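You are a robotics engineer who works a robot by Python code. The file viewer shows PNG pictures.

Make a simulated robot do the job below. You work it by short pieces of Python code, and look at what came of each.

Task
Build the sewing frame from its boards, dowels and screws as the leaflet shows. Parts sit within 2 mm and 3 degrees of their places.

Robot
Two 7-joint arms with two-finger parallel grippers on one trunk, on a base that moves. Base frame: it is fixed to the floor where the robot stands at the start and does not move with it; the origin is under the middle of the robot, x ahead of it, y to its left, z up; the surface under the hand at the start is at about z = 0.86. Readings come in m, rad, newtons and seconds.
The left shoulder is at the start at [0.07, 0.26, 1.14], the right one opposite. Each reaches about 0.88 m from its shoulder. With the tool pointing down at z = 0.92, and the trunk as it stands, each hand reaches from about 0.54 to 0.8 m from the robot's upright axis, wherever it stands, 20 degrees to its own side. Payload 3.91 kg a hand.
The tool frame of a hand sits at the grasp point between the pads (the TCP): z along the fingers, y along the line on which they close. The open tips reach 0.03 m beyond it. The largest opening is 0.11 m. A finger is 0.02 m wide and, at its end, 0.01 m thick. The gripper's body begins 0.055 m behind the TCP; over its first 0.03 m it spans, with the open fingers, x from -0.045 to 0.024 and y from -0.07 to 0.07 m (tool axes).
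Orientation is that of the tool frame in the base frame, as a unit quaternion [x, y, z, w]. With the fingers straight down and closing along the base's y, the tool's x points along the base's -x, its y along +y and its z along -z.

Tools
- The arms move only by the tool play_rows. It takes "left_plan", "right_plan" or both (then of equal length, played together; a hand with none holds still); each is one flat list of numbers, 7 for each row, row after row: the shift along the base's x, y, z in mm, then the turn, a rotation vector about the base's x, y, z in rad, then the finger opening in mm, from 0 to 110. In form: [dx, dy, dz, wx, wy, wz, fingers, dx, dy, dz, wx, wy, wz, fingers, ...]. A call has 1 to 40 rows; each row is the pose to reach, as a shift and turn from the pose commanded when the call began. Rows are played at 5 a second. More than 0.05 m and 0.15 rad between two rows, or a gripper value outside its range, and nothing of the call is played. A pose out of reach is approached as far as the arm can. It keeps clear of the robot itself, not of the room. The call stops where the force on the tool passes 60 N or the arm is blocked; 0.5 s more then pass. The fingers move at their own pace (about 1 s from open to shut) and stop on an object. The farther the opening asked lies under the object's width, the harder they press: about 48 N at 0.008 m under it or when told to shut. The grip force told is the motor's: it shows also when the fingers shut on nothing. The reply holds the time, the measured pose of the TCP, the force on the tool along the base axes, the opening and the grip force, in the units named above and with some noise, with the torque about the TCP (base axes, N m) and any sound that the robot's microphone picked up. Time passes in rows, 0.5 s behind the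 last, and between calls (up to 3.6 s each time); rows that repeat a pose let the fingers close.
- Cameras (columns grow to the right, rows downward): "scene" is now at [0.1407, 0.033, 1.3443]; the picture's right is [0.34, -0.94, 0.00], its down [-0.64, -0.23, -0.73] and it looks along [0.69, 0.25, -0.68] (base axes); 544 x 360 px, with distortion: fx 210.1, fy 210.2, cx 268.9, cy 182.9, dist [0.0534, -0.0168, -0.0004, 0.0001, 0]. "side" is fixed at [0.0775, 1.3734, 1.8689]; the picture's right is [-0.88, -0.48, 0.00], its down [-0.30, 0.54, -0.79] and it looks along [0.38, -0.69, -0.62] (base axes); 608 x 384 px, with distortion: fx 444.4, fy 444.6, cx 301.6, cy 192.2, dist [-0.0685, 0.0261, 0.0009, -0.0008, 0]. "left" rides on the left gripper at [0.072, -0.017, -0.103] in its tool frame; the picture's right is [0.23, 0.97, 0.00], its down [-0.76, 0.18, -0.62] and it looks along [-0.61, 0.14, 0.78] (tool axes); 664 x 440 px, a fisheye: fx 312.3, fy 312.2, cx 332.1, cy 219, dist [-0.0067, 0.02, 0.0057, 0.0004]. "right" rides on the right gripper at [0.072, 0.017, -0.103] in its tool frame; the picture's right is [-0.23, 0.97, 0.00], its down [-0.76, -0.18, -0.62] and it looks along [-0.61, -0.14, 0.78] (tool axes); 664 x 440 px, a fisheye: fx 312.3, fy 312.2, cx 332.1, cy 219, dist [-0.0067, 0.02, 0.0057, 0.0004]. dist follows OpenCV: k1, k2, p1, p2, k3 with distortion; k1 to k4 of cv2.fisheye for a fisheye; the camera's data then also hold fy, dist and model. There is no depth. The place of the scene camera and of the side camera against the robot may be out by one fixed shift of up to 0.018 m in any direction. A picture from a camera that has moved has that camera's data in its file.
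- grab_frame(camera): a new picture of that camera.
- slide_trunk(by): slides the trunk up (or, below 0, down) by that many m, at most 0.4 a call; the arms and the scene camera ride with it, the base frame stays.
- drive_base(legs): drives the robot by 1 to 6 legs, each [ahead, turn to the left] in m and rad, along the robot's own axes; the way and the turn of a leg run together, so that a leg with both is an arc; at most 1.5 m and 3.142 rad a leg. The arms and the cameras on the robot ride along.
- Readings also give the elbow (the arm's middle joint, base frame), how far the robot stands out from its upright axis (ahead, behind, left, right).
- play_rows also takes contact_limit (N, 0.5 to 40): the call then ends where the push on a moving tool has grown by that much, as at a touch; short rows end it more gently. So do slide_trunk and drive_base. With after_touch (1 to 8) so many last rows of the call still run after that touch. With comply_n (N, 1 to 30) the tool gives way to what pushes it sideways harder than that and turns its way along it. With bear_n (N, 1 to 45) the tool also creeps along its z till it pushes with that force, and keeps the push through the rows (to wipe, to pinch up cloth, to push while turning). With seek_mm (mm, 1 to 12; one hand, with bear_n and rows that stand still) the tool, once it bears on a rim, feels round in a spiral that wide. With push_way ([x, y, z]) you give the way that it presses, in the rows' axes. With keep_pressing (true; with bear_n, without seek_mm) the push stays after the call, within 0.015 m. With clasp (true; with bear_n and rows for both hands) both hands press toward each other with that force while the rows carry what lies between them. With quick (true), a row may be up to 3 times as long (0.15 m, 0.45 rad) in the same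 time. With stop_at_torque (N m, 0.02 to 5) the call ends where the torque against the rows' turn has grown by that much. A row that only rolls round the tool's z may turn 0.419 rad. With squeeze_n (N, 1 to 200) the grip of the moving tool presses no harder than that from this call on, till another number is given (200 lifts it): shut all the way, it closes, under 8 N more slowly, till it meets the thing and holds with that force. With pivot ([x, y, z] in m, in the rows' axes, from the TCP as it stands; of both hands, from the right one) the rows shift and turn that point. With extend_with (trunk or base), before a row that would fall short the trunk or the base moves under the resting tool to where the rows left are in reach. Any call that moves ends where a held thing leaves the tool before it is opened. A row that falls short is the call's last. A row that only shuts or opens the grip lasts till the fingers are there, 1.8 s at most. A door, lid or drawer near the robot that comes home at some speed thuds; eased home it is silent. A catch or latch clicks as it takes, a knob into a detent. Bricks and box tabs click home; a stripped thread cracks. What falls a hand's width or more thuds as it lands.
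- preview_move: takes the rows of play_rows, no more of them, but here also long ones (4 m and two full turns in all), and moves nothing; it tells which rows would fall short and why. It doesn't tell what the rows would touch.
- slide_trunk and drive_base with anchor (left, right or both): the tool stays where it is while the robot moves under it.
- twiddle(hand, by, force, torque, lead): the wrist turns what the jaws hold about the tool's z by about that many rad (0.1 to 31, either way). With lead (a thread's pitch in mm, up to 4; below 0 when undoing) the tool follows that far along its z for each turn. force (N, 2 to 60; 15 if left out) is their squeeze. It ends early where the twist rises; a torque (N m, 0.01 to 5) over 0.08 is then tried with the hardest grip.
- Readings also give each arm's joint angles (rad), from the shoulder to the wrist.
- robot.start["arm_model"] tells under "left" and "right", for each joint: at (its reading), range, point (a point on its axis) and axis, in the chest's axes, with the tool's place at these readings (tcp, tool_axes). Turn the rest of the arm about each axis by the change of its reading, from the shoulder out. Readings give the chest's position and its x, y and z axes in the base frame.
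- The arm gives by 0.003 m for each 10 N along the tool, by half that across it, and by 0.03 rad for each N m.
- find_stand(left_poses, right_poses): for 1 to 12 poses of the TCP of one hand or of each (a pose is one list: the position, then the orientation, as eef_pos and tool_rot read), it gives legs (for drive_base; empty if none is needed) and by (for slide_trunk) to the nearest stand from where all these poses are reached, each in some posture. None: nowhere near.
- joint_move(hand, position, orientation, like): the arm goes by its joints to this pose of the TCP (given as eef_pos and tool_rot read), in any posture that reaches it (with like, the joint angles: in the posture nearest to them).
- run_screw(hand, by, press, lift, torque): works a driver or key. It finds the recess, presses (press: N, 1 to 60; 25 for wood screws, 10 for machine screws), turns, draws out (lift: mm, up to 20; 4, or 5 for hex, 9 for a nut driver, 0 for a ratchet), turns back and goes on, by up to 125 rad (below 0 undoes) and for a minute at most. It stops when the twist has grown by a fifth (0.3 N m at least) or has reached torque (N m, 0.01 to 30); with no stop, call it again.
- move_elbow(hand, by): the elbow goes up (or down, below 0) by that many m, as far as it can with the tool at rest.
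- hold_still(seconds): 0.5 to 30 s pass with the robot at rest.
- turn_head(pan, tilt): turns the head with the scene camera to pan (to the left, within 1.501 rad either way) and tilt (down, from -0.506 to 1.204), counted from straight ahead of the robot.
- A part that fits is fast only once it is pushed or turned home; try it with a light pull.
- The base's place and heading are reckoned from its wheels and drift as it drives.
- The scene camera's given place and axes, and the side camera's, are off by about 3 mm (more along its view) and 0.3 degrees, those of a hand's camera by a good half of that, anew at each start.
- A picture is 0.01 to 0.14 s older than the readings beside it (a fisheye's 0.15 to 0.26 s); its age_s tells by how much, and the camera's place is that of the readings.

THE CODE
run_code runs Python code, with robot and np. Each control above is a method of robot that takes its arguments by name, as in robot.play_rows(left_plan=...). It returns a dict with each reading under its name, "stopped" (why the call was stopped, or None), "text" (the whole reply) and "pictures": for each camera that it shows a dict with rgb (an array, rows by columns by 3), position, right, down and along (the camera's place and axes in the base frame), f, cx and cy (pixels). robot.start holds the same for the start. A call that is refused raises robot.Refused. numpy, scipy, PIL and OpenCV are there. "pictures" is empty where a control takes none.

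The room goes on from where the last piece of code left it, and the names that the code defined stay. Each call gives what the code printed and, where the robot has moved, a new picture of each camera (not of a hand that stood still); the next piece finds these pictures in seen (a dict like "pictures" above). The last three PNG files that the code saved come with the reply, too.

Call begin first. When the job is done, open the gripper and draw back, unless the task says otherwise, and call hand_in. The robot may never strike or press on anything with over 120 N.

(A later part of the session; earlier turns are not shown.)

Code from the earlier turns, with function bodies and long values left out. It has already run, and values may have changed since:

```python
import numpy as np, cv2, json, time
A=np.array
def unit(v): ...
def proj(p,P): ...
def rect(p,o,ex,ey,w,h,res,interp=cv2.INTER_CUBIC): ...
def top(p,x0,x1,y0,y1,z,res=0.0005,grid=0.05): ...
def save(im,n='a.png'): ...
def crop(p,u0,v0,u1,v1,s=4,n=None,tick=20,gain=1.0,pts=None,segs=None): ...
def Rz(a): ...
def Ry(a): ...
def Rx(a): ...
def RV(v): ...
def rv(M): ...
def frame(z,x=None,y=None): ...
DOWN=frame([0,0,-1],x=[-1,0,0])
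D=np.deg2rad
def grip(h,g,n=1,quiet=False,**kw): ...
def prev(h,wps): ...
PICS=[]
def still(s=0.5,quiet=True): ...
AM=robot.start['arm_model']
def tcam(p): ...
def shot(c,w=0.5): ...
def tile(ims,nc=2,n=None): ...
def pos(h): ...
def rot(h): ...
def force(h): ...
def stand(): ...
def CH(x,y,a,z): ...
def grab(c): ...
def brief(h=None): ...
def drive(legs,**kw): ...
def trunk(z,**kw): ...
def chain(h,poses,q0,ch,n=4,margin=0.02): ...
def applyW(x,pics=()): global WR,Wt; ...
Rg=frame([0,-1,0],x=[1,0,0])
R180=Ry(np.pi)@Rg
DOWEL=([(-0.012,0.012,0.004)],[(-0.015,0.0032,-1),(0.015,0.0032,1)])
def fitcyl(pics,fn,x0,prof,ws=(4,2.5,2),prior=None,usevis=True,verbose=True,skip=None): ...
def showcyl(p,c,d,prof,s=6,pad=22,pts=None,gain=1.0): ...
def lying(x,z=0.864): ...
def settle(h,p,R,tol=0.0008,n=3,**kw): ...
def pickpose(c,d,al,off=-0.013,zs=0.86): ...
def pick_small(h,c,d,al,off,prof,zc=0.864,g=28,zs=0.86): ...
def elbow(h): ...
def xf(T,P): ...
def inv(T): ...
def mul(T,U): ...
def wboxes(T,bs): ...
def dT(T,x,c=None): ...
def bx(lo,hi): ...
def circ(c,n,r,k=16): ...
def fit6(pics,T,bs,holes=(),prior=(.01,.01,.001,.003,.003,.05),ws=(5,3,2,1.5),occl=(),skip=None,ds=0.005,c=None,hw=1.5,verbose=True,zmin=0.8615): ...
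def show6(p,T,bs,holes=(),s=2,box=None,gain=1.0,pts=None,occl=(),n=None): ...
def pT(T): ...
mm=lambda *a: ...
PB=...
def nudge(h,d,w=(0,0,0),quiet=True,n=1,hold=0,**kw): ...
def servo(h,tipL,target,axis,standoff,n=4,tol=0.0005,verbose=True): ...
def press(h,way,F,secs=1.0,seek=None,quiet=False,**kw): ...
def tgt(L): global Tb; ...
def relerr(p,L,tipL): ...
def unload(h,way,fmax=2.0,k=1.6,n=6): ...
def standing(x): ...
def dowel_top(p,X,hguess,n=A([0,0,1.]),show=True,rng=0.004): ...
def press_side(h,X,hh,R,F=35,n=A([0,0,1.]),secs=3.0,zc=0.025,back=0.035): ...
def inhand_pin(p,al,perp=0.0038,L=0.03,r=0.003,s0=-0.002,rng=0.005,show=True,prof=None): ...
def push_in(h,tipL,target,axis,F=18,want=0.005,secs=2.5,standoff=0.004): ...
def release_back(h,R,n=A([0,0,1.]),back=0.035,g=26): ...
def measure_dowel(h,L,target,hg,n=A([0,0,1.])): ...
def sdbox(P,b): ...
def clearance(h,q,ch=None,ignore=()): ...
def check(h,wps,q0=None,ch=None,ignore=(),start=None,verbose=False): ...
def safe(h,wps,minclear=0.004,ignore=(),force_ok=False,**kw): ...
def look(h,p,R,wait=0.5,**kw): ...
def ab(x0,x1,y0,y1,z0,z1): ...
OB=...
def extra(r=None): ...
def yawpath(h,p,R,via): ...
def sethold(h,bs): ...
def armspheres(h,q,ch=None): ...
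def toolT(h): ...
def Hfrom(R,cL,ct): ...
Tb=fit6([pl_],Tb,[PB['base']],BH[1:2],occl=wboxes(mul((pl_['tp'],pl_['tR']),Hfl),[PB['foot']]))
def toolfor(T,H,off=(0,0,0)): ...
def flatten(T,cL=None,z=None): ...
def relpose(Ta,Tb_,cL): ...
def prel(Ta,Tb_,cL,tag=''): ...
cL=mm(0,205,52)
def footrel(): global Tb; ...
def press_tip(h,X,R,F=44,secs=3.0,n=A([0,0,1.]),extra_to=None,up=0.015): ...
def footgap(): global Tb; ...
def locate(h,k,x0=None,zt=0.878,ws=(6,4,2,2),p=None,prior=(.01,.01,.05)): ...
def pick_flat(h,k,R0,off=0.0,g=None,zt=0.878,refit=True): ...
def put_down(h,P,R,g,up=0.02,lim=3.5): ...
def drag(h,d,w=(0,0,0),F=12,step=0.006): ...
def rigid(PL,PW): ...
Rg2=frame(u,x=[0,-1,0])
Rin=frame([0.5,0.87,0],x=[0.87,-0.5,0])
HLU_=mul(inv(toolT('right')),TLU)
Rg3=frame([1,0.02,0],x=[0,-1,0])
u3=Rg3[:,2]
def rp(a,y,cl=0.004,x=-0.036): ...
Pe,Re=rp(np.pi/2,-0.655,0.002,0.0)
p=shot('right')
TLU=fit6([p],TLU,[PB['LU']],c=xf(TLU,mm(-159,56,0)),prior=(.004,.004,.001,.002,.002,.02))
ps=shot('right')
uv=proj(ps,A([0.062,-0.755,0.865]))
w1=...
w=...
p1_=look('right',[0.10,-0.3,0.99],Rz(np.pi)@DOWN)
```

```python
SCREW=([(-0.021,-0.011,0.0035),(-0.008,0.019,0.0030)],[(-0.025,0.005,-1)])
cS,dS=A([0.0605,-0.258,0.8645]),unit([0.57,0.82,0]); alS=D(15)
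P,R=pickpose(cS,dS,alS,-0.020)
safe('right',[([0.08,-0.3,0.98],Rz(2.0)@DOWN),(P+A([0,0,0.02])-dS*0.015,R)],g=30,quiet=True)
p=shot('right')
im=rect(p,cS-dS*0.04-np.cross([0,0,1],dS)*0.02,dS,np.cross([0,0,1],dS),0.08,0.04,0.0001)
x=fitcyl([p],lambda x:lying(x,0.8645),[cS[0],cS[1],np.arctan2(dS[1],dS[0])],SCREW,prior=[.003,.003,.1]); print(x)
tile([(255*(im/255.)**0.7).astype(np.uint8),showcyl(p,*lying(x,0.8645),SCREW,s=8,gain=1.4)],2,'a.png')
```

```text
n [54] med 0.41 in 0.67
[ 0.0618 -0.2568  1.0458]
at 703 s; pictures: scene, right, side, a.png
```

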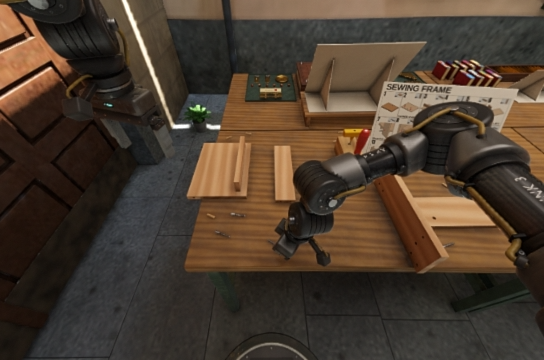

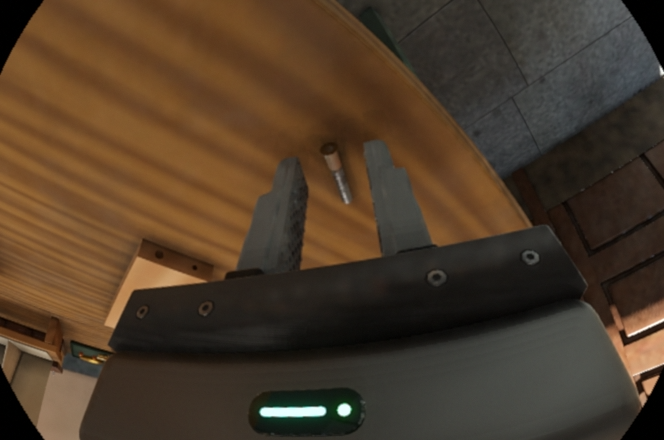

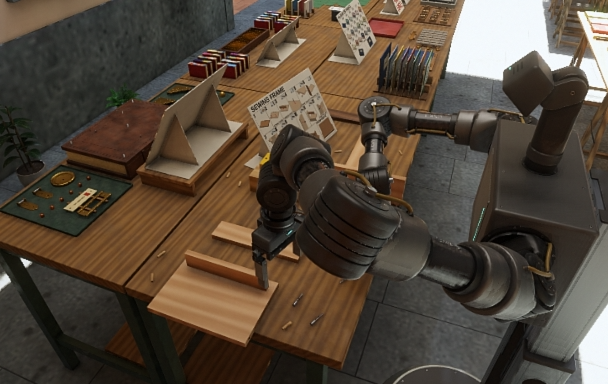

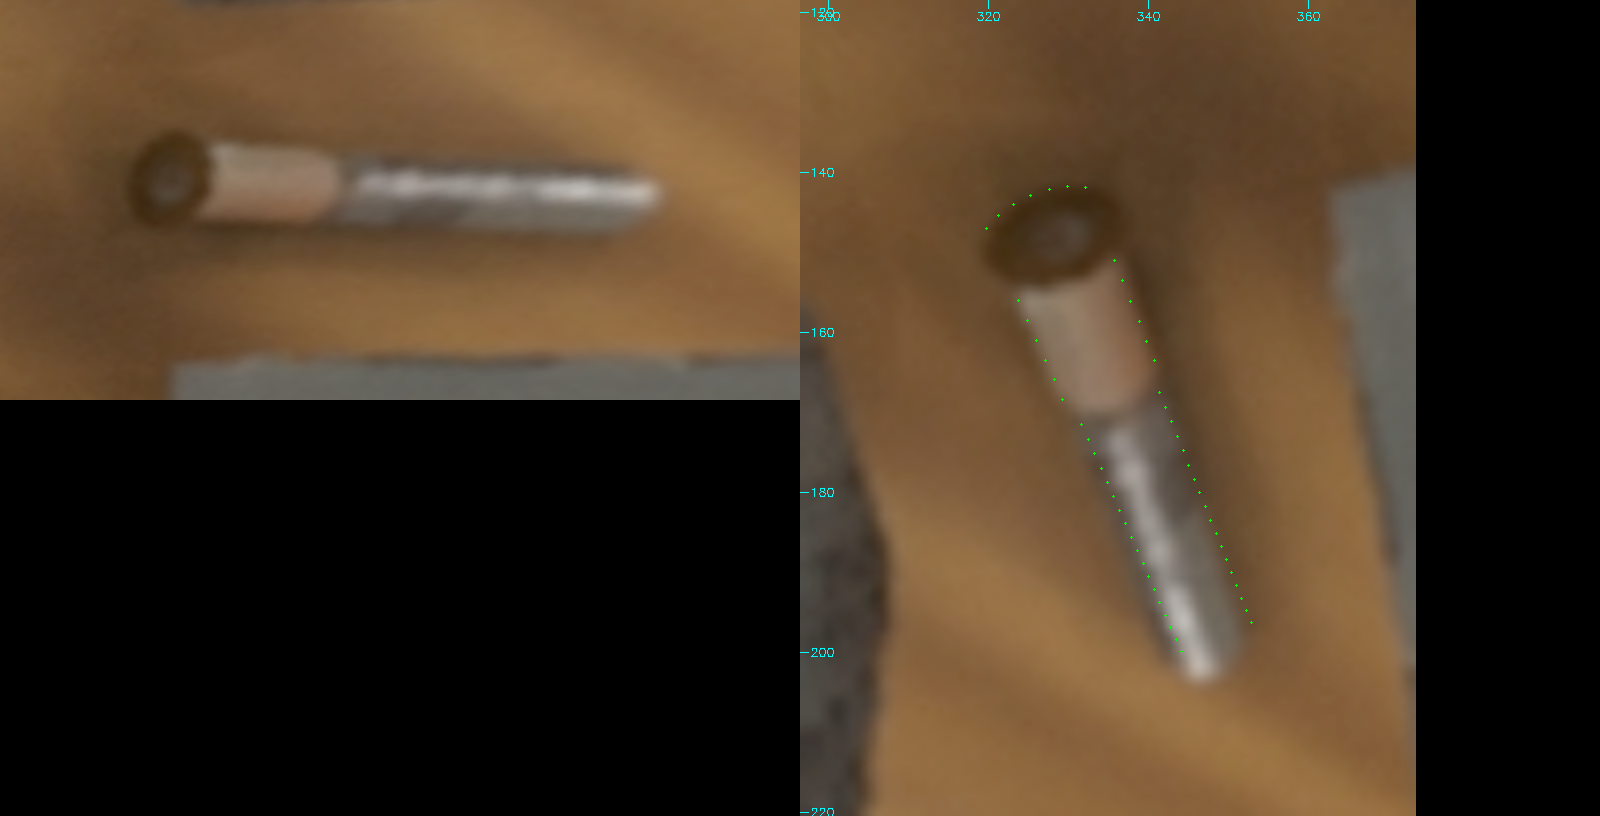

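```python
HS,im=pick_small('right',*lying(x,0.8645),alS,-0.019,SCREW,zc=0.8645); print(HS)
p=shot('right'); im2=showcyl(tcam(p),HS[0]*A([1,0,1]),HS[1],SCREW,s=8,gain=1.4)
def lay_small(h,c,d,al,off,g=24,via=()):
    P,R=pickpose(A(c),unit(d),al,off)
    safe(h,list(via)+[(P+A([0,0,0.03]),R),(P+A([0,0,0.008]),R)],quiet=True)
    nudge(h,[0,0,-0.012],n=8,contact_limit=2.5); print('laid at',np.round((pos(h)-P)*1000,1),np.round(force(h),1))
    if force(h)[2]>1: nudge(h,[0,0,0.0004])
    grip(h,g,2,quiet=True); nudge(h,[0,0,0.05],n=4)
lay_small('right',[0.17,-0.48,0.8645],[-1,0,0],alS,-0.019,via=[([0.12,-0.38,0.97],Rz(2.1)@DOWN)])
p=shot('right')
tile([im2,top(p,0.12,0.22,-0.53,-0.43,0.8645,0.0002,0.01)],2,'a.png')
```

```text
n [47] med 0.40 in 0.68
refit [ 0.0608 -0.2578  1.0534]
touch [ 1.2 -1.6 -0.7] True [ 0.7 -0.6  0.1]
gap 0.0055 [-0.2 -0.1  0.8]
(array([-0.0103,  0.0018,  0.0309]), array([-0.9667,  0.0072,  0.2557]))
laid at [-0.5  0.9  0.1] [-0.2 -0.6 -0.2]
at 721 s; pictures: scene, right, side, a.png
```

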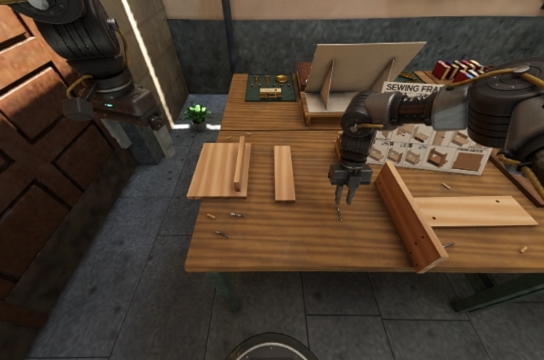

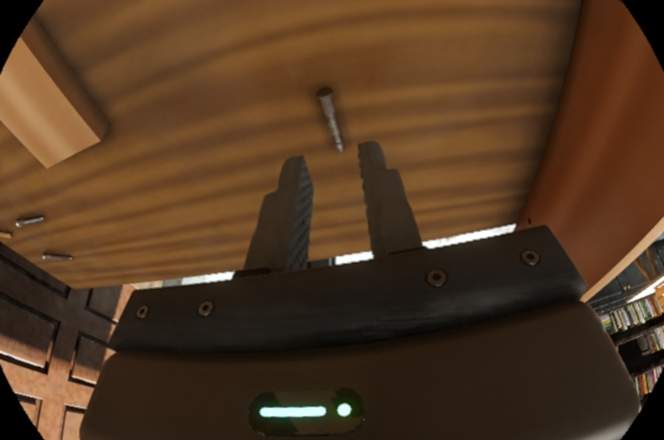

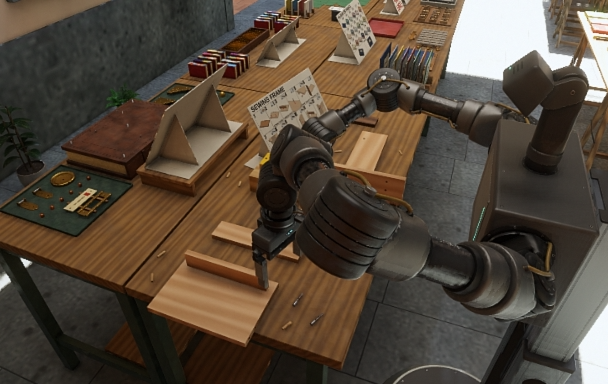

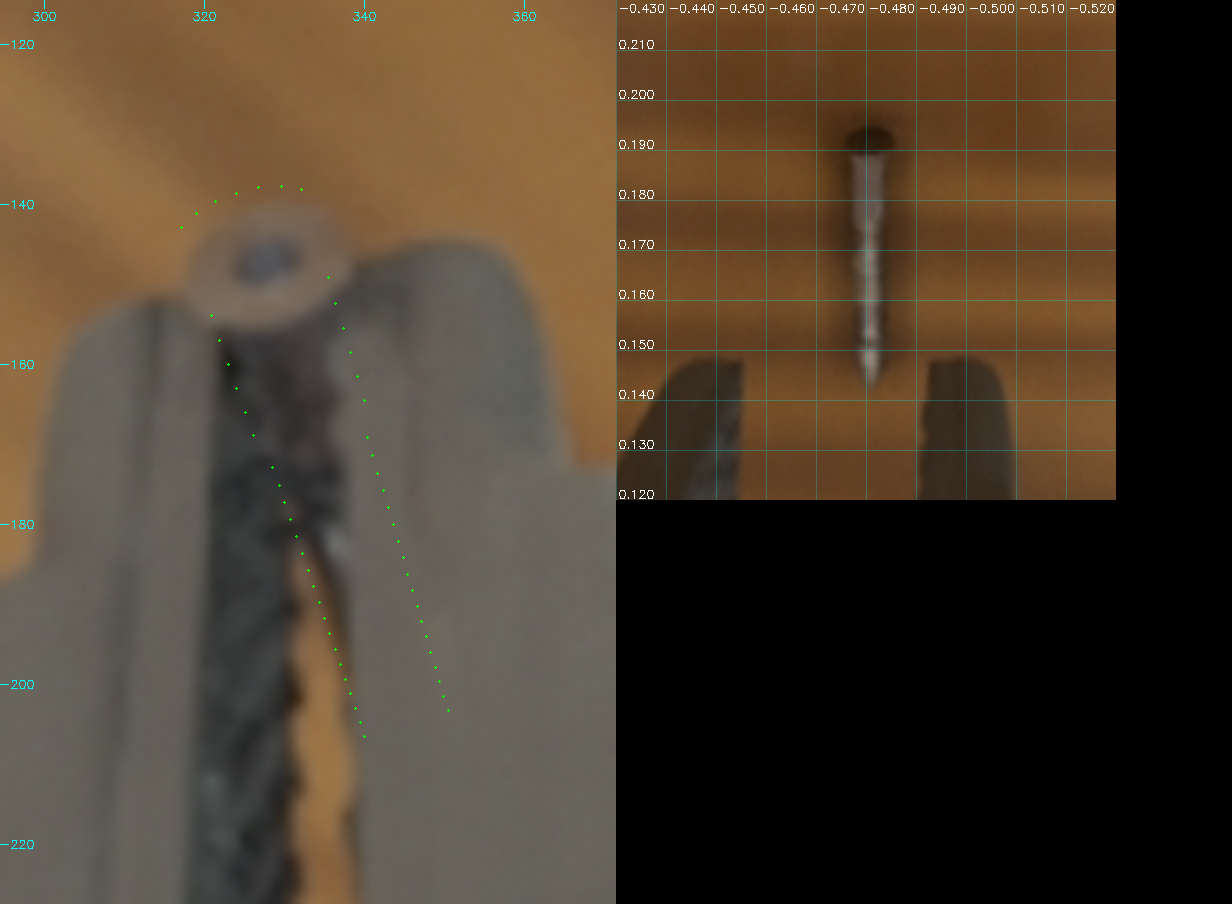

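```python
safe('right',[([0.17,-0.5,1.08],Rz(np.pi)@DOWN),([0.12,-0.6,1.15],Rz(np.pi)@DOWN)],quiet=True)
safe('left',[([0.15,0.0,1.03],Rz(-1.2)@DOWN)],quiet=True)
H,im=pick_small('left',A([0.162,-0.044,0.864]),unit([-0.37,-0.93,0]),D(10),-0.011,DOWEL)
lay_small('left',[0.15,-0.265,0.864],[-1,0,0],D(10),-0.011,via=[([0.16,-0.15,0.97],Rz(-2.6)@DOWN)])
safe('left',[([0.16,-0.15,0.98],Rz(-2.4)@DOWN)],quiet=True)
H,im2=pick_small('left',A([0.166,-0.135,0.8645]),unit([-0.14,-0.99,0]),D(10),-0.019,SCREW,zc=0.8645)
lay_small('left',[0.15,-0.325,0.8645],[-1,0,0],D(10),-0.019,via=[([0.16,-0.2,0.97],Rz(-2.6)@DOWN)])
p=shot('left')
tile([im,im2,top(p,0.10,0.2,-0.36,-0.23,0.864,0.0002,0.01)],3,'a.png')
```

```text
n [44] med 0.37 in 0.72
refit [ 0.162  -0.0455 -1.9983]
touch [-1.   0.7 -1.3] True [-0.  -0.1 -0.7]
gap 0.0061 [0.1 0.1 0.6]
laid at [ 0.5  0.  -1.3] [0.9 0.4 1.4]
n [44] med 0.40 in 0.91
refit [ 0.1651 -0.1342 -1.7205]
touch [-0.6 -1.  -1.4] True [-0.1  0.3  0.6]
gap 0.0057 [-0.3  0.2  0.8]
laid at [ 0.7  0.1 -1.3] [1.2 0.7 1.4]
at 761 s; pictures: scene, right, left, side, a.png
```

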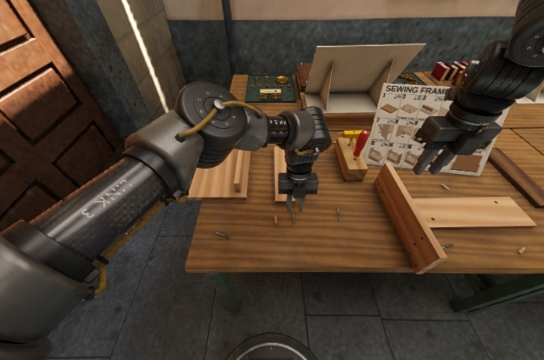

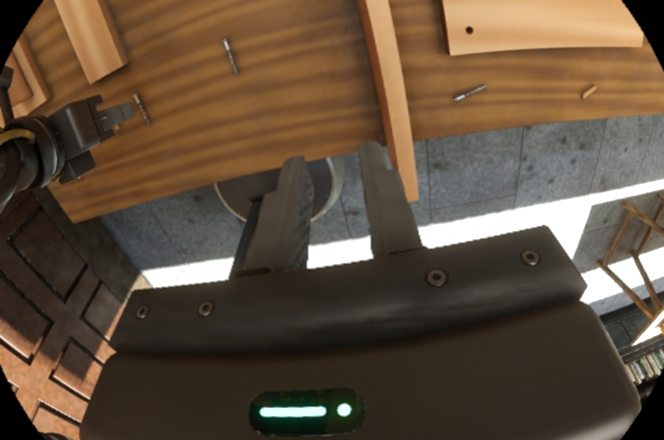

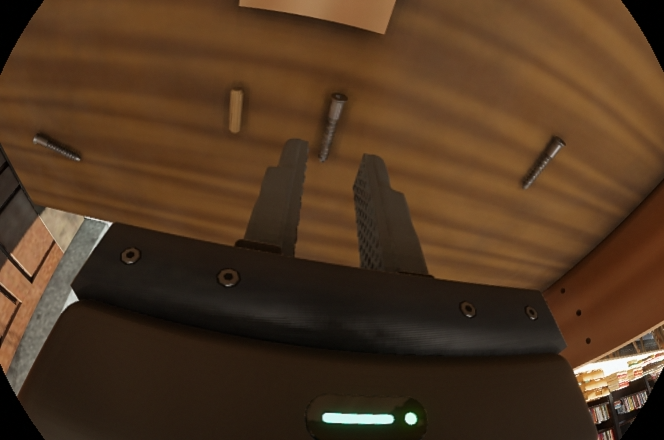

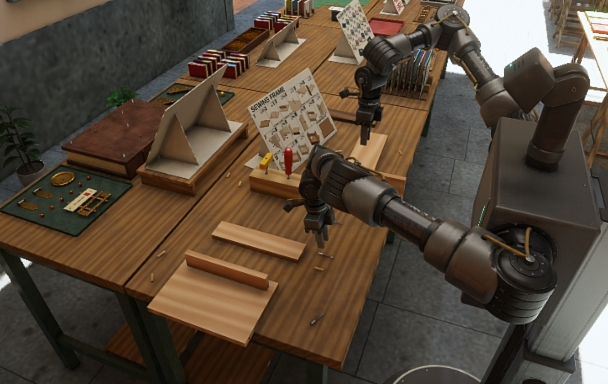

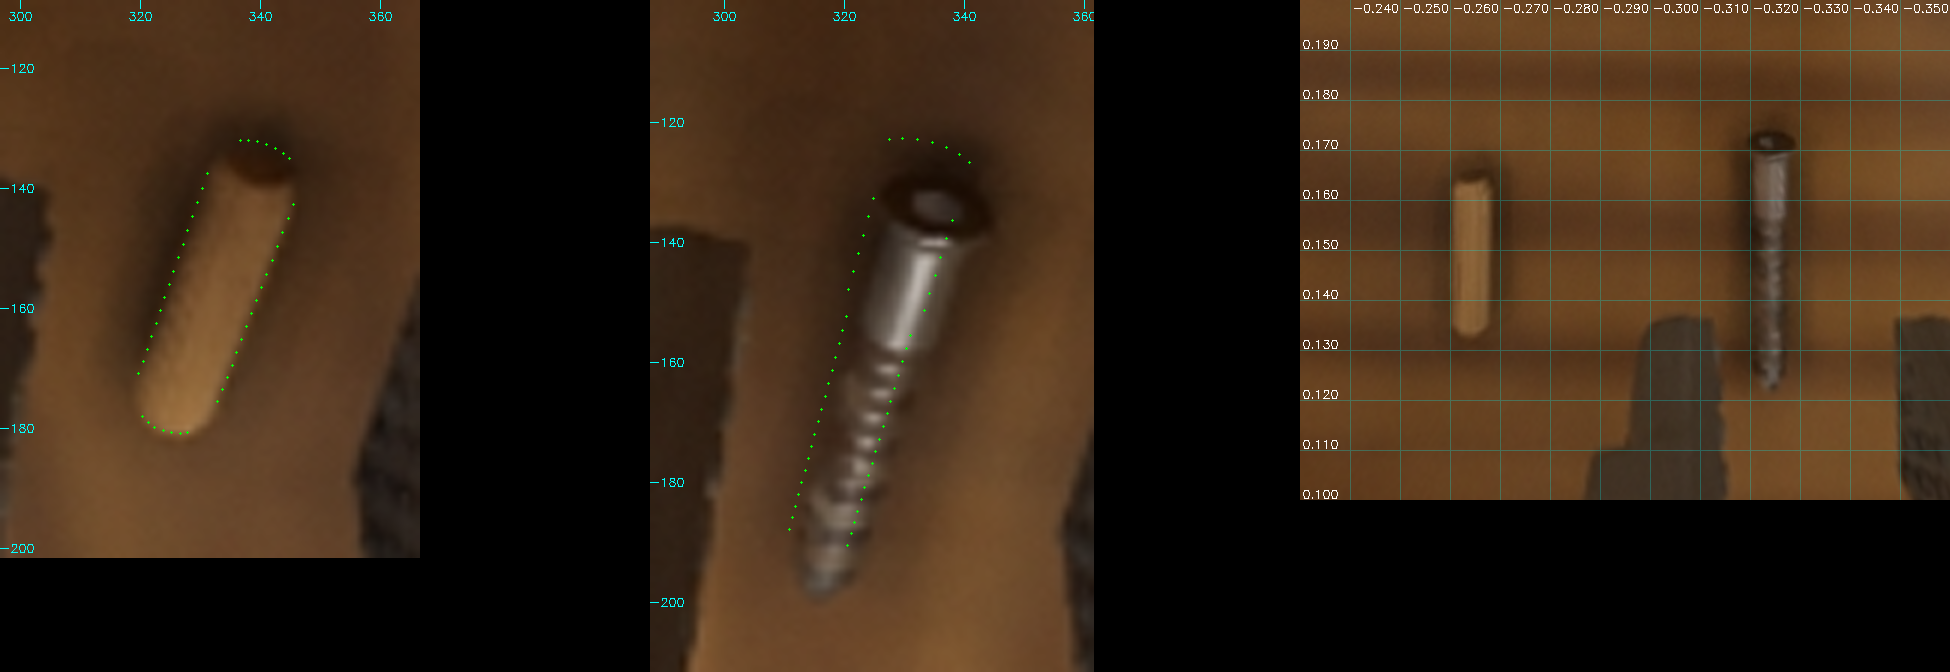

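```python
safe('left',[([0.16,-0.25,1.05],None),([0.13,0.0,1.12],Rz(-1.6)@DOWN)],quiet=True,g=60)
drive([[0.13,0.002]])
p=look('left',[0.36,-0.04,1.08],Rz(-1.57)@DOWN)
T=fit6([p],flatten(Tb,cL,0.878),[PB['base'],PB['foot']],c=xf(Tb,mm(0,131,52)),ws=(8,5,3,2)); d,w=prel(Tb,T,mm(0,131,52))
show6(p,T,[PB['base'],PB['foot']],n='a.png');
def relocT(Tknown,Tseen,cL,pics=()):
    w=rv(Tseen[1]@Tknown[1].T)[2]; sh_=xf(Tseen,cL)-Rz(w)@xf(Tknown,cL); applyW([sh_[0],sh_[1],w],pics); print('stand',stand())
```

```text
(elbow [-0.    0.2   1.44] model [0.01 0.21 1.4 ] [(5, 0.01)] )
stand [-0.2321 -0.2499 -0.0006  1.2858] None
fit n [180] med 0.12 in 1.00 d [ 0.3 -3.  -1.7] [ 0.02  0.01 -0.39]
 off [ 0.33 -2.96 -1.87] turn deg [-0.06 -0.03 -0.39]
at 768 s; pictures: scene, right, left, side, a.png
```

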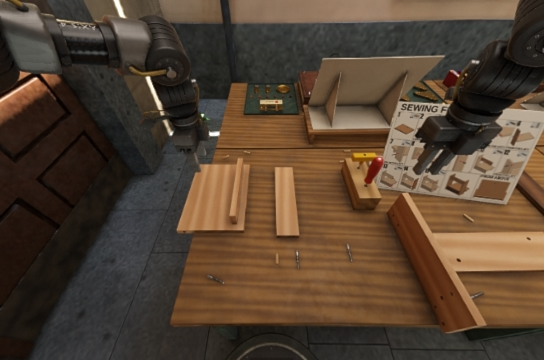

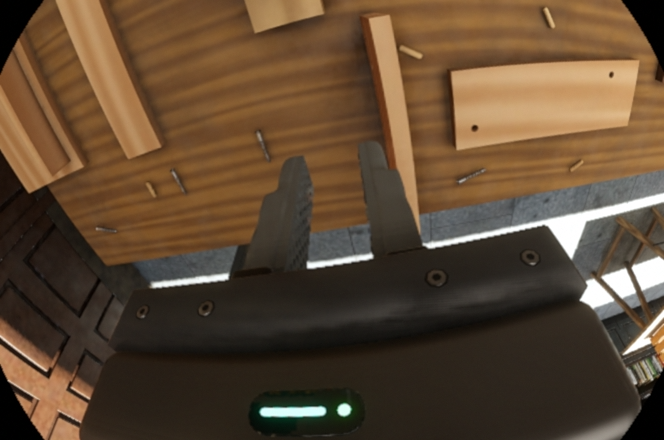

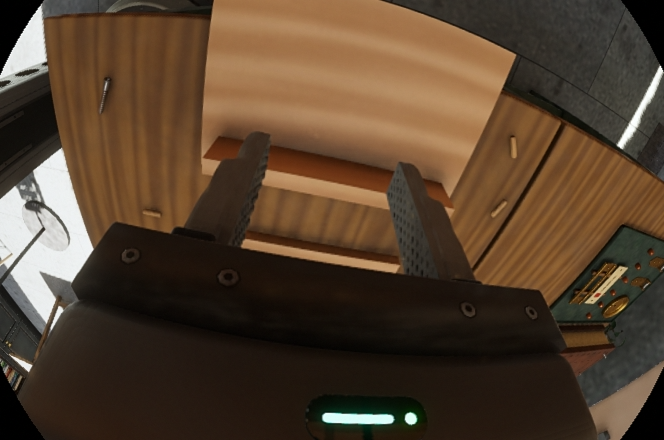

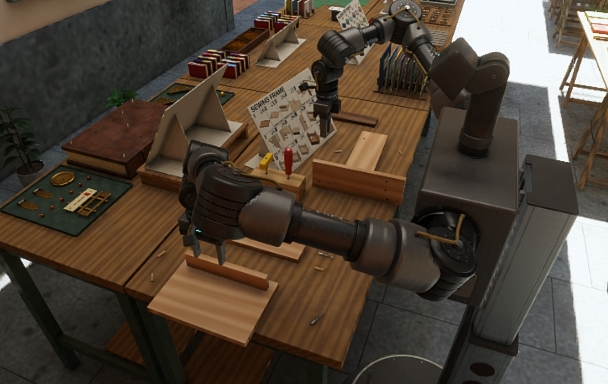

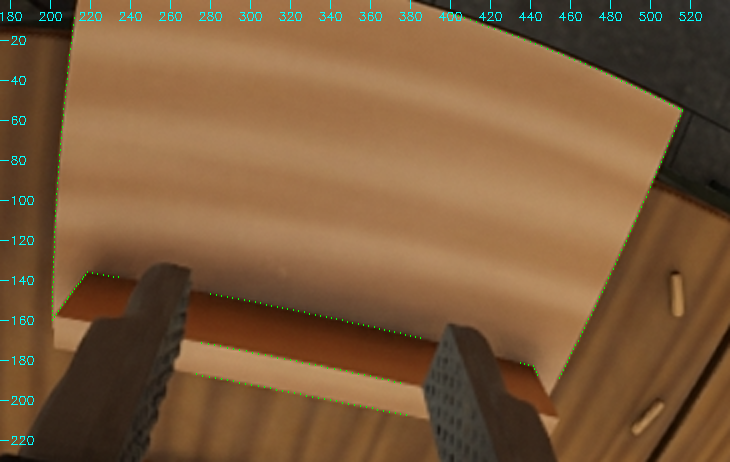

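```python
ps=grab('scene'); pd_=grab('side')
save(cv2.resize(ps['rgb'],None,fx=2,fy=2,interpolation=cv2.INTER_CUBIC),'a.png')
save(cv2.resize(pd_['rgb'],None,fx=2,fy=2,interpolation=cv2.INTER_CUBIC),'b.png')
brief(); print(stand()); print(pT(Tb)); print(pT(T))
for h in ('left','right'): print(np.round(A(AM[h]['range']),2).tolist())
```

```text
left p [ 0.3624 -0.0415  1.078 ] z [ 0.  0. -1.] x [0.001 1.    0.   ] gap 0.0594 0.1 F [-0.1 -0.3 -0.1] T [-0.02 -0.03 -0.02] j [ 1.95  0.35 -2.1   1.48 -1.21  0.39  1.1 ]
right p [ 0.2517 -0.6001  1.1481] z [ 0.     0.004 -1.   ] x [1.    0.004 0.   ] gap 0.0244 0.0 F [ 0.  -0.1 -0.1] T [-0.01  0.02  0.04] j [ 2.26  0.78 -2.18  1.95 -1.31  0.4  -0.5 ]
[-0.2283 -0.2516 -0.0006  1.286 ]
o [0.385  0.076  0.9304] X [ 1.      0.0006 -0.0006] Y [ 0.0006 -1.     -0.0014] Z [-0.0006  0.0014 -1.    ]
o [0.3862 0.0731 0.9284] X [ 1.     -0.0062 -0.0001] Y [-0.0062 -1.     -0.0004] Z [-0.0001  0.0004 -1.    ]
[[-1.15, 2.97], [-0.4, 2.57], [-2.57, 2.57], [0.03, 2.51], [-1.47, 1.47], [-2.01, 2.01], [-3.0, 3.0]]
[[-1.15, 2.97], [-0.4, 2.57], [-2.57, 2.57], [0.03, 2.51], [-1.47, 1.47], [-2.01, 2.01], [-3.0, 3.0]]
at 768 s; pictures: a.png, b.png
```

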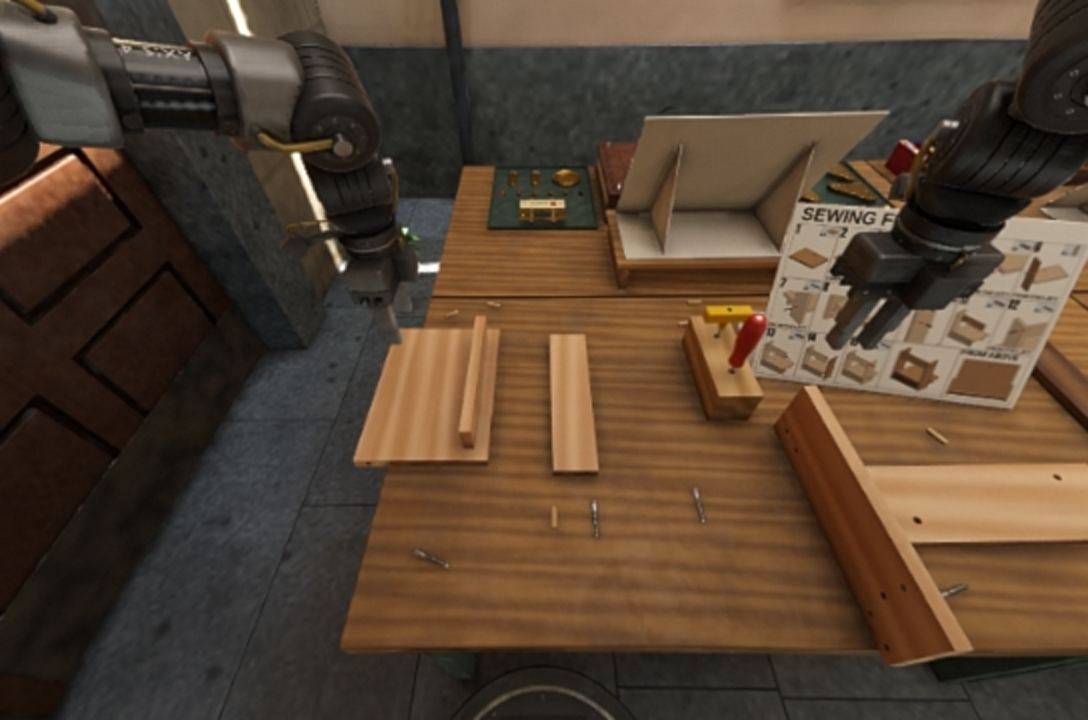

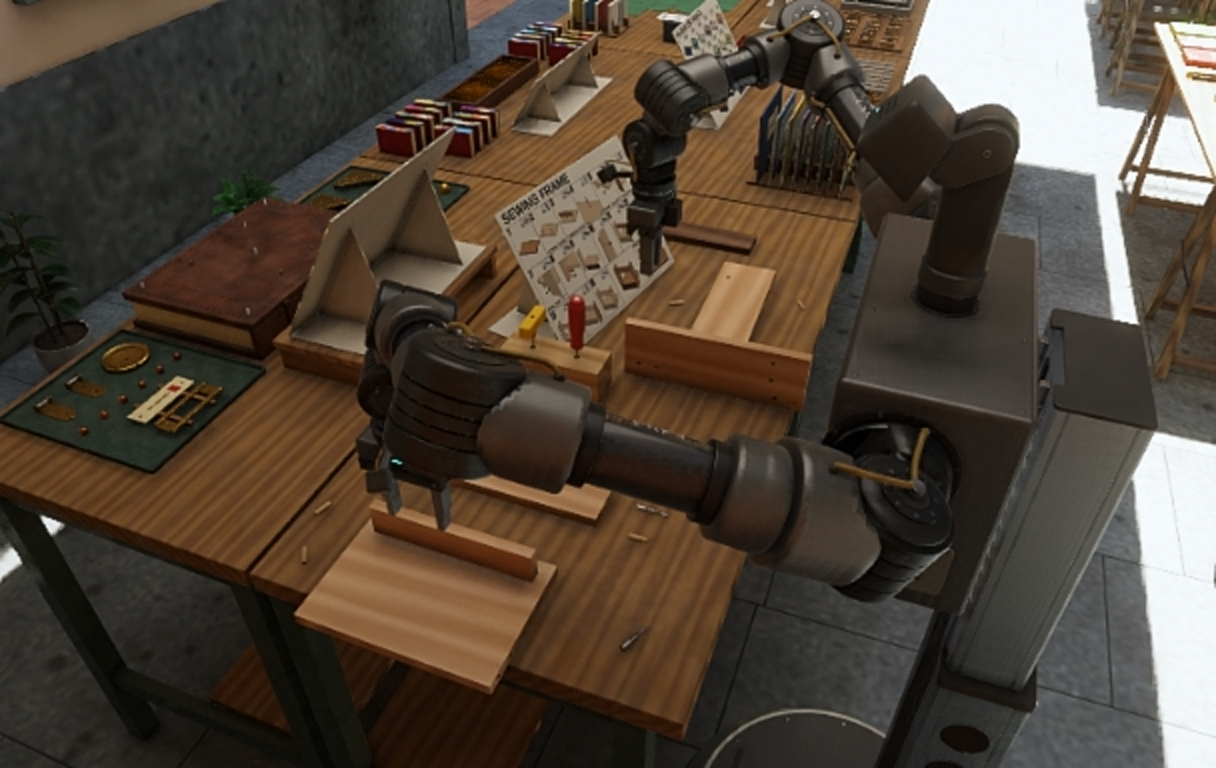

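```python
relocT(Tb,T,mm(0,131,52),[p])
Tb=flatten(Tb,mm(0,131,70),0.86); print(pT(Tb))
OB['table']=[ab((0,-1.4,0.76),(1.35,0,0.86))] if False else OB['table']
ASM=[PB['base'],PB['foot']]
def corners(bs):
    return np.concatenate([c+(A([[i,j,k] for i in(-1,1) for j in(-1,1) for k in(-1,1)])*hs)@R.T for c,R,hs in bs])
print(Rg,R180)
ch=CH(*stand()[:3],1.16)
Hn=(R180.T@(Tb[0]-xf(Tb,mm(0,68,61))),R180.T@Tb[1])
def rollz(R,H,bs,cl): 
    P=xf(H,corners(bs))@R.T; return 0.86+cl-P[:,2].min()
for y in (0.028,-0.02,-0.06):
    poses=[(A([0.385,y,max(rollz(Ry(a)@Rg,Hn,ASM,0.006),0.869)]),Ry(a)@Rg) for a in np.linspace(np.pi,0,13)]
    qs,e=chain('left',poses,[1.1,0.7,-1.55,0.83,-0.09,1.44,2.58],ch,3)
    print(y,e); 
    for q,(P,R) in list(zip(qs,poses))[::2]: print('  ',np.round(P,3),np.round(q,2),clearance('left',q,ch,('base','foot'))[0])
```

```text
stand [-0.2273 -0.2527  0.0062  1.286 ]
o [0.385  0.0761 0.93  ] X [ 1.      0.0006 -0.    ] Y [ 0.0006 -1.     -0.    ] Z [-0.  0. -1.]
[[ 1. -0.  0.]
 [ 0.  0. -1.]
 [ 0.  1.  0.]] [[-1.  0.  0.]
 [ 0.  0. -1.]
 [-0. -1.  0.]]
0.028 0.0
   [0.385 0.028 0.875] [ 1.09  0.72 -1.55  0.88 -0.1   1.41  2.58] (np.float64(0.08300182955070357), 'body', 'table')
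   [0.385 0.028 0.949] [ 1.21  0.83 -1.61  1.1   0.09  1.31  2.31] (np.float64(0.08456299288664211), 'body', 'table')
   [0.385 0.028 1.   ] [ 1.32  0.88 -1.7   1.18  0.27  1.26  2.  ] (np.float64(0.11853311524989386), 'body', 'table')
   [0.385 0.028 1.016] [ 1.37  0.87 -1.8   1.18  0.47  1.24  1.65] (np.float64(0.13328812406917842), 'camera', 'table')
   [0.385 0.028 1.009] [ 1.37  0.84 -1.89  1.13  0.69  1.24  1.27] (np.float64(0.12489191147764657), 'body', 'table')
   [0.385 0.028 0.984] [ 1.31  0.78 -1.93  1.02  0.92  1.26  0.9 ] (np.float64(0.09750439913174479), 'body', 'table')
   [0.385 0.028 0.927] [ 1.12  0.67 -1.77  0.76  1.09  1.4   0.51] (np.float64(0.08295680899753588), 'body', 'table')
-0.02 0.0
   [ 0.385 -0.02   0.875] [ 1.09  0.7  -1.54  0.99 -0.1   1.28  2.58] (np.float64(0.03497007621512638), 'body', 'table')
   [ 0.385 -0.02   0.949] [ 1.21  0.8  -1.61  1.19  0.06  1.18  2.29] (np.float64(0.03856037450122579), 'body', 'table')
   [ 0.385 -0.02   1.   ] [ 1.33  0.84 -1.71  1.28  0.21  1.14  1.95] (np.float64(0.09156851690307716), 'body', 'table')
   [ 0.385 -0.02   1.016] [ 1.4   0.84 -1.82  1.29  0.38  1.12  1.56] (np.float64(0.09290811659513808), 'camera', 'table')
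   [ 0.385 -0.02   1.009] [ 1.42  0.81 -1.93  1.25  0.57  1.11  1.15] (np.float64(0.08925632581241981), 'camera', 'table')
   [ 0.385 -0.02   0.984] [ 1.39  0.76 -2.02  1.17  0.78  1.11  0.74] (np.float64(0.06205865013527307), 'body', 'table')
   [ 0.385 -0.02   0.927] [ 1.24  0.67 -2.01  0.95  1.    1.16  0.34] (np.float64(0.03498773422226353), 'body', 'table')
-0.06 0.0
   [ 0.385 -0.06   0.875] [ 1.08  0.66 -1.52  1.06 -0.1   1.18  2.58] (np.float64(-0.005004960922921686), 'body', 'table')
   [ 0.385 -0.06   0.949] [ 1.21  0.76 -1.6   1.25  0.04  1.09  2.27] (np.float64(0.016183796632245506), 'body', 'table')
   [ 0.385 -0.06   1.   ] [ 1.33  0.8  -1.7   1.33  0.17  1.04  1.92] (np.float64(0.06947767408371724), 'camera', 'table')
   [ 0.385 -0.06   1.016] [ 1.41  0.8  -1.81  1.34  0.32  1.02  1.51] (np.float64(0.06508823919967675), 'camera', 'table')
   [ 0.385 -0.06   1.009] [ 1.44  0.77 -1.93  1.32  0.49  1.01  1.08] (np.float64(0.060271704760578415), 'camera', 'table')
   [ 0.385 -0.06   0.984] [ 1.42  0.73 -2.04  1.25  0.68  1.01  0.64] (np.float64(0.05125269718961972), 'body', 'table')
   [ 0.385 -0.06   0.927] [ 1.29  0.64 -2.09  1.06  0.9   1.05  0.22] (np.float64(-0.00299048558201237), 'body', 'table')
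at 768 s; pictures: none, as the robot has not moved
```

```python
OB['base']=wboxes(Tb,[PB['base']]); OB['foot']=wboxes(Tb,[PB['foot']])
safe('right',[(A([0.24,-0.58,1.25]),rot('right'))],quiet=True)
safe('left',[(A([0.35,0.12,1.22]),Rz(-0.8)@DOWN)],g=34,quiet=True)
trunk(1.16); brief()
print(check('left',[(A([0.37,0.14,1.06]),Rx(-0.8)@DOWN),(A([0.37,0.14,1.02]),R180)]))
print(prev('left',[(A([0.37,0.14,1.06]),Rx(-0.8)@DOWN),(A([0.37,0.14,1.02]),R180)]))
```

```text
stand [-0.2282 -0.2511  0.0062  1.1626] None
left p [0.3499 0.1213 1.0957] z [ 0.    -0.004 -1.   ] x [-0.698  0.716 -0.003] gap 0.0346 0.1 F [-0.8  0.2  0.1] T [ 0.02 -0.02 -0.04] j [ 2.3   0.52 -2.38  1.38 -1.31  0.68  1.46]
right p [ 0.2409 -0.5806  1.1278] z [ 0.     0.002 -1.   ] x [1.    0.011 0.   ] gap 0.0244 0.0 F [ 0.5 -0.2 -0.5] T [-0.01 -0.05  0.04] j [ 2.52  0.68 -2.26  1.92 -1.32  0.65 -0.5 ]
{'clear': 0.162, 'part': 'body', 'what': 'base', 'err': 0.0, 'elbow': 1.139, 'q': array([ 1.52,  0.79, -1.84,  0.7 , -1.05,  1.79,  1.85]), 'tight': []}
every row is in reach
at 774 s; pictures: scene, right, left, side
```

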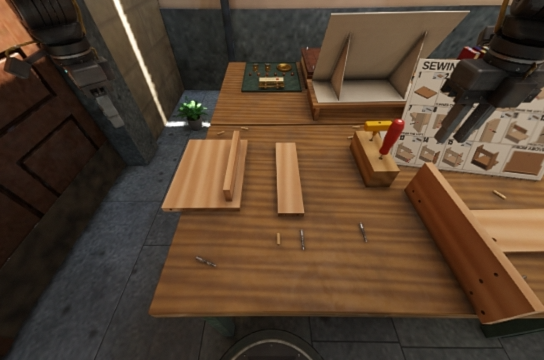

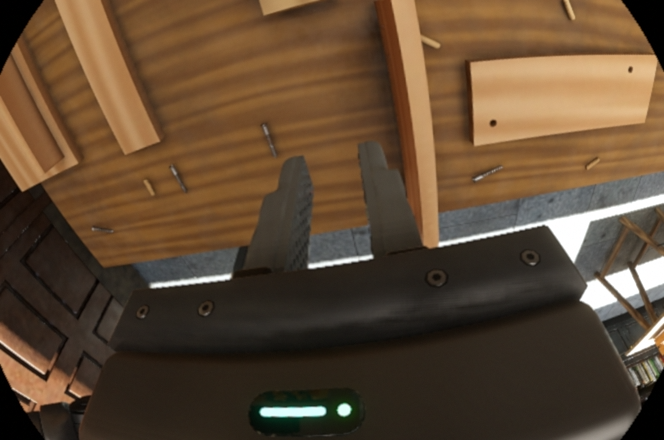

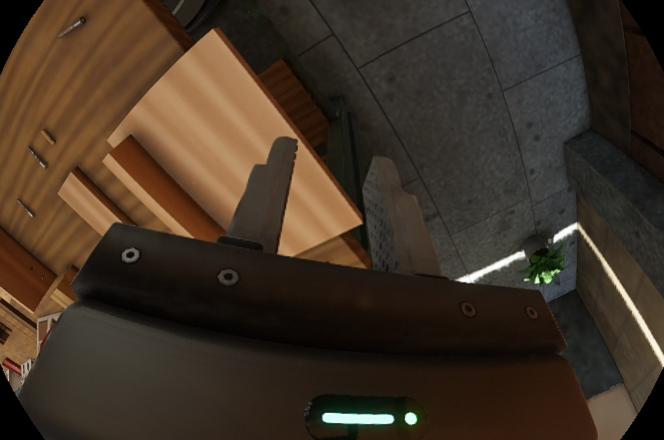

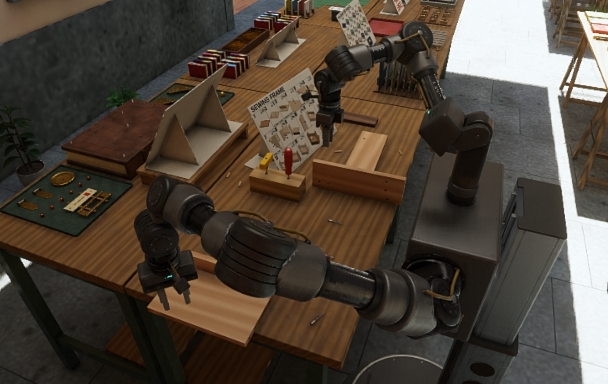

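```python
safe('left',[(A([0.37,0.13,1.05]),Rx(-0.8)@DOWN),(A([0.38,0.12,0.99]),R180)],quiet=True)
safe('left',[(A([0.385,0.10,0.90]),R180),(A([0.385,0.095,0.869]),R180)],quiet=True); brief('left')
p=shot('left'); T=fit6([p],Tb,ASM,c=xf(Tb,mm(0,26,61)),prior=(.004,.004,.004,.005,.005,.02)); prel(Tb,T,mm(0,26,61))
show6(p,T,ASM,s=2,n='a.png');
```

```text
left p [0.3833 0.0954 0.8696] z [ 0.001 -1.    -0.001] x [-1.    -0.001 -0.002] gap 0.0346 0.1 F [-1.2 -0.4  0.1] T [ 0.01 -0.    0.  ] j [ 1.18  0.58 -1.73  0.4  -0.61  1.8   2.07]
fit n [91] med 0.09 in 0.99 d [-0.   0.4  0.1] [-0.05 -0.08  0.24]
 off [-0.    0.36  0.14] turn deg [-0.05 -0.08  0.24]
at 780 s; pictures: scene, left, side, a.png
```

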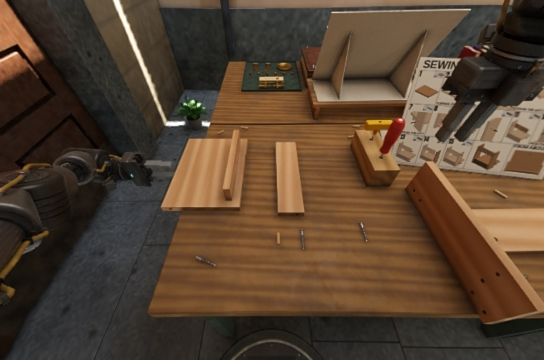

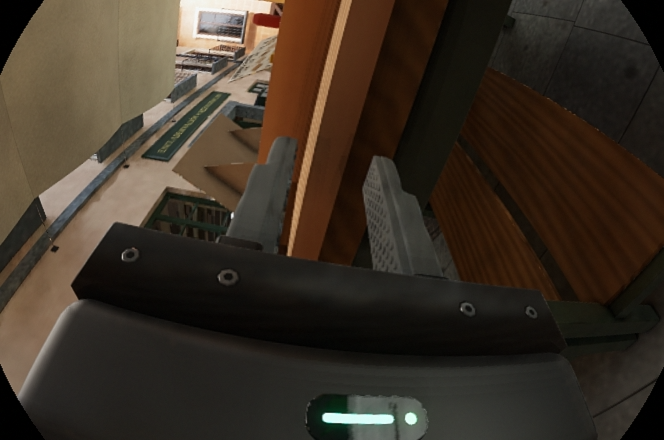

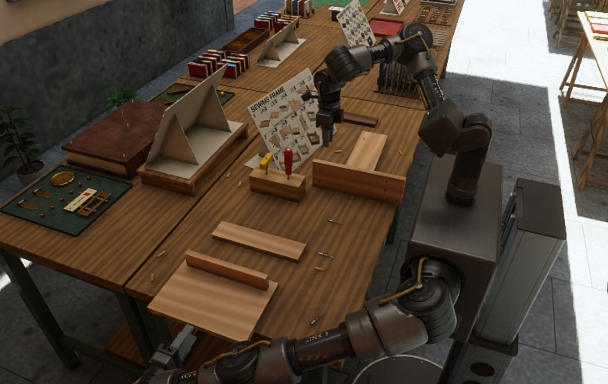

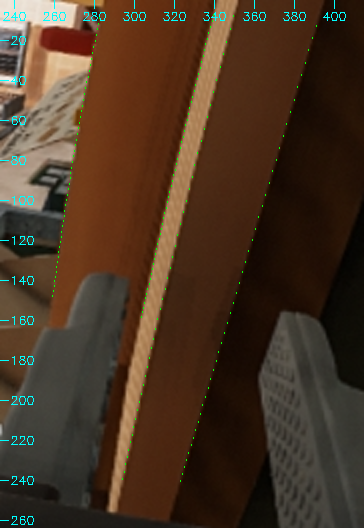

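```python
h='left'; Rr=Rz(0.002)@R180
safe(h,[(A([0.385,0.036,0.869]),Rr)],step=0.01,contact_limit=4,quiet=True,ignore=('base',)); settle(h,A([0.385,0.036,0.869]),Rr,n=2); brief(h)
grip(h,0,2)
nudge(h,[0,0.030,0.0005],n=6); brief(h)
grip(h,30,2,quiet=True)
p=shot(h); T=fit6([p],(Tb[0]+A([0,0.03,0]),Tb[1]),ASM,c=xf(Tb,mm(0,26,61)),prior=(.001,.004,.002,.005,.005,.02)); prel(Tb,T,mm(0,26,61))
show6(p,T,ASM,s=2,n='a.png');
```

```text
left p [0.3837 0.0377 0.869 ] z [ 0.003 -1.    -0.001] x [-1.    -0.003 -0.   ] gap 0.0346 0.1 F [-0.1 -0.2 -0.1] T [ 0.01 -0.02  0.05] j [ 1.16  0.62 -1.54  0.65 -0.78  1.53  1.97]
left p [0.3838 0.0377 0.8687] z [ 0.003 -1.     0.001] x [-1.    -0.003  0.   ] gap 0.0177 48.1 F [ 0.2 -0.1  0.1] T [-0.33  0.04  0.45] j [ 1.16  0.61 -1.54  0.65 -0.78  1.53  1.97]
left p [0.3827 0.0656 0.8702] z [ 0.001 -1.     0.002] x [-1.    -0.001 -0.001] gap 0.0176 47.9 F [-0.5 -0.7  0.4] T [-0.05 -0.03 -0.06] j [ 1.17  0.61 -1.64  0.56 -0.68  1.65  2.03]
fit n [64] med 0.11 in 0.94 d [-0.  -0.2  0.6] [-0.08 -0.09  0.15]
 off [-0.08 29.82  0.54] turn deg [-0.08 -0.09  0.15]
at 788 s; pictures: scene, left, side, a.png
```

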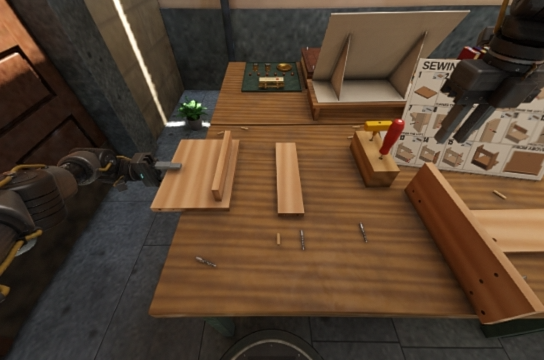

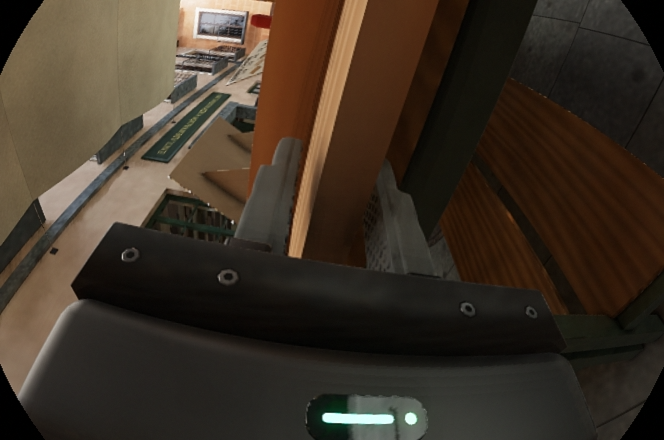

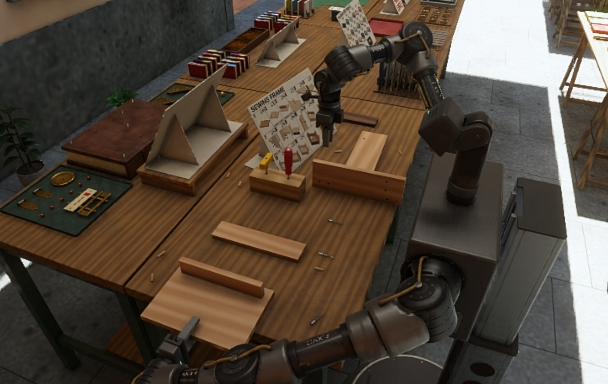

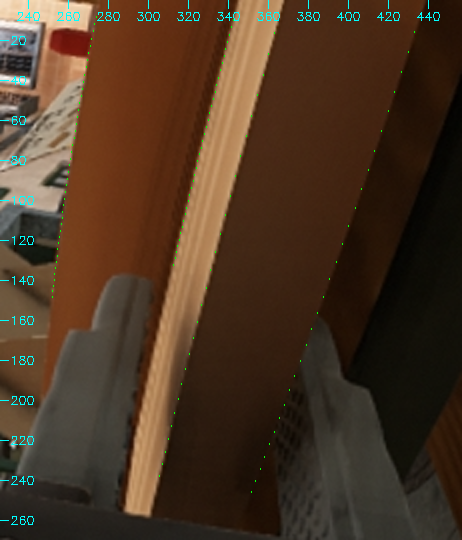

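```python
Tb=flatten(T,mm(0,131,70),0.86)
nudge(h,[0.001,-0.0305,-0.0005],n=6,contact_limit=4); brief(h)
grip(h,0,2); still(0.5)
HB=mul(inv(toolT(h)),Tb); print(pT(HB))
HB=(HB[0],HB[1]); OB.pop('base'); OB.pop('foot')
def rollwps(a0,a1,n,H,y,cl=0.007,x=0.384,bs=None):
    return [(A([x,y,rollz(Ry(a)@Rg,H,bs or ASM,cl)]),Ry(a)@Rg) for a in np.linspace(a0,a1,n+1)]
w=rollwps(np.pi,np.pi/2,15,HB,0.034)
safe(h,w[:1],step=0.003,quiet=True); still(0.5); brief(h)
safe(h,w[1:6],rstep=0.06,step=0.012,quiet=True); still(0.5); brief(h)
safe(h,w[6:11],rstep=0.06,step=0.012,quiet=True); still(0.5); brief(h)
safe(h,w[11:],rstep=0.06,step=0.012,quiet=True); still(0.5); brief(h)
p=shot(h); T0=mul(toolT(h),HB); T=fit6([p],T0,ASM,c=pos(h),prior=(.002,.002,.002,.03,.02,.02)); 
show6(p,T,ASM,s=2,n='a.png');
```

```text
left p [0.3838 0.0367 0.8679] z [ 0.001 -1.     0.002] x [-1.    -0.001 -0.001] gap 0.0299 0.1 F [ 1.   0.4 -0.3] T [ 0.01  0.01 -0.01] j [ 1.16  0.61 -1.55  0.64 -0.77  1.54  1.97]
left p [0.3839 0.0368 0.8679] z [ 0.001 -1.     0.002] x [-1.    -0.001 -0.001] gap 0.0182 48.5 F [ 0.1 -0.4  0.7] T [ 0.32 -0.11  0.34] j [ 1.16  0.61 -1.55  0.63 -0.77  1.54  1.98]
o [-0.0012 -0.0623 -0.0689] X [-1.     -0.0001 -0.0005] Y [-0.0005  0.0014  1.    ] Z [-0.0001  1.     -0.0014]
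left p [0.3865 0.0326 0.8732] z [-0.    -1.    -0.024] x [-1.     0.     0.001] gap 0.0182 48.4 F [-0.4  0.5 -9.7] T [0.69 0.   0.  ] j [ 1.17  0.62 -1.53  0.68 -0.81  1.49  1.96]
left p [0.382  0.0354 0.9517] z [-0.012 -1.     0.019] x [-0.868  0.001 -0.497] gap 0.0182 47.8 F [ 0.  -0.1 -9.3] T [ 0.71 -0.04  0.01] j [ 1.18  0.78 -1.34  0.97 -0.75  1.35  1.66]
left p [0.3842 0.0337 0.999 ] z [ 0.001 -1.     0.001] x [-0.498 -0.001 -0.867] gap 0.0182 47.7 F [ 0.3  0.2 -9.4] T [ 0.69 -0.01 -0.01] j [ 1.22  0.85 -1.31  1.14 -0.6   1.26  1.37]
left p [0.3823 0.0337 1.0182] z [-0.003 -1.     0.02 ] x [-0.001 -0.02  -1.   ] gap 0.0182 48.0 F [-1.5  1.2 -4. ] T [-0.01  0.18 -0.23] j [ 1.25  0.88 -1.36  1.18 -0.41  1.27  1.02]
fit n [80] med 0.10 in 0.97 d [0.6 1.9 0. ] [ 2.37 -0.02 -0.  ]
at 803 s; pictures: scene, left, side, a.png
```

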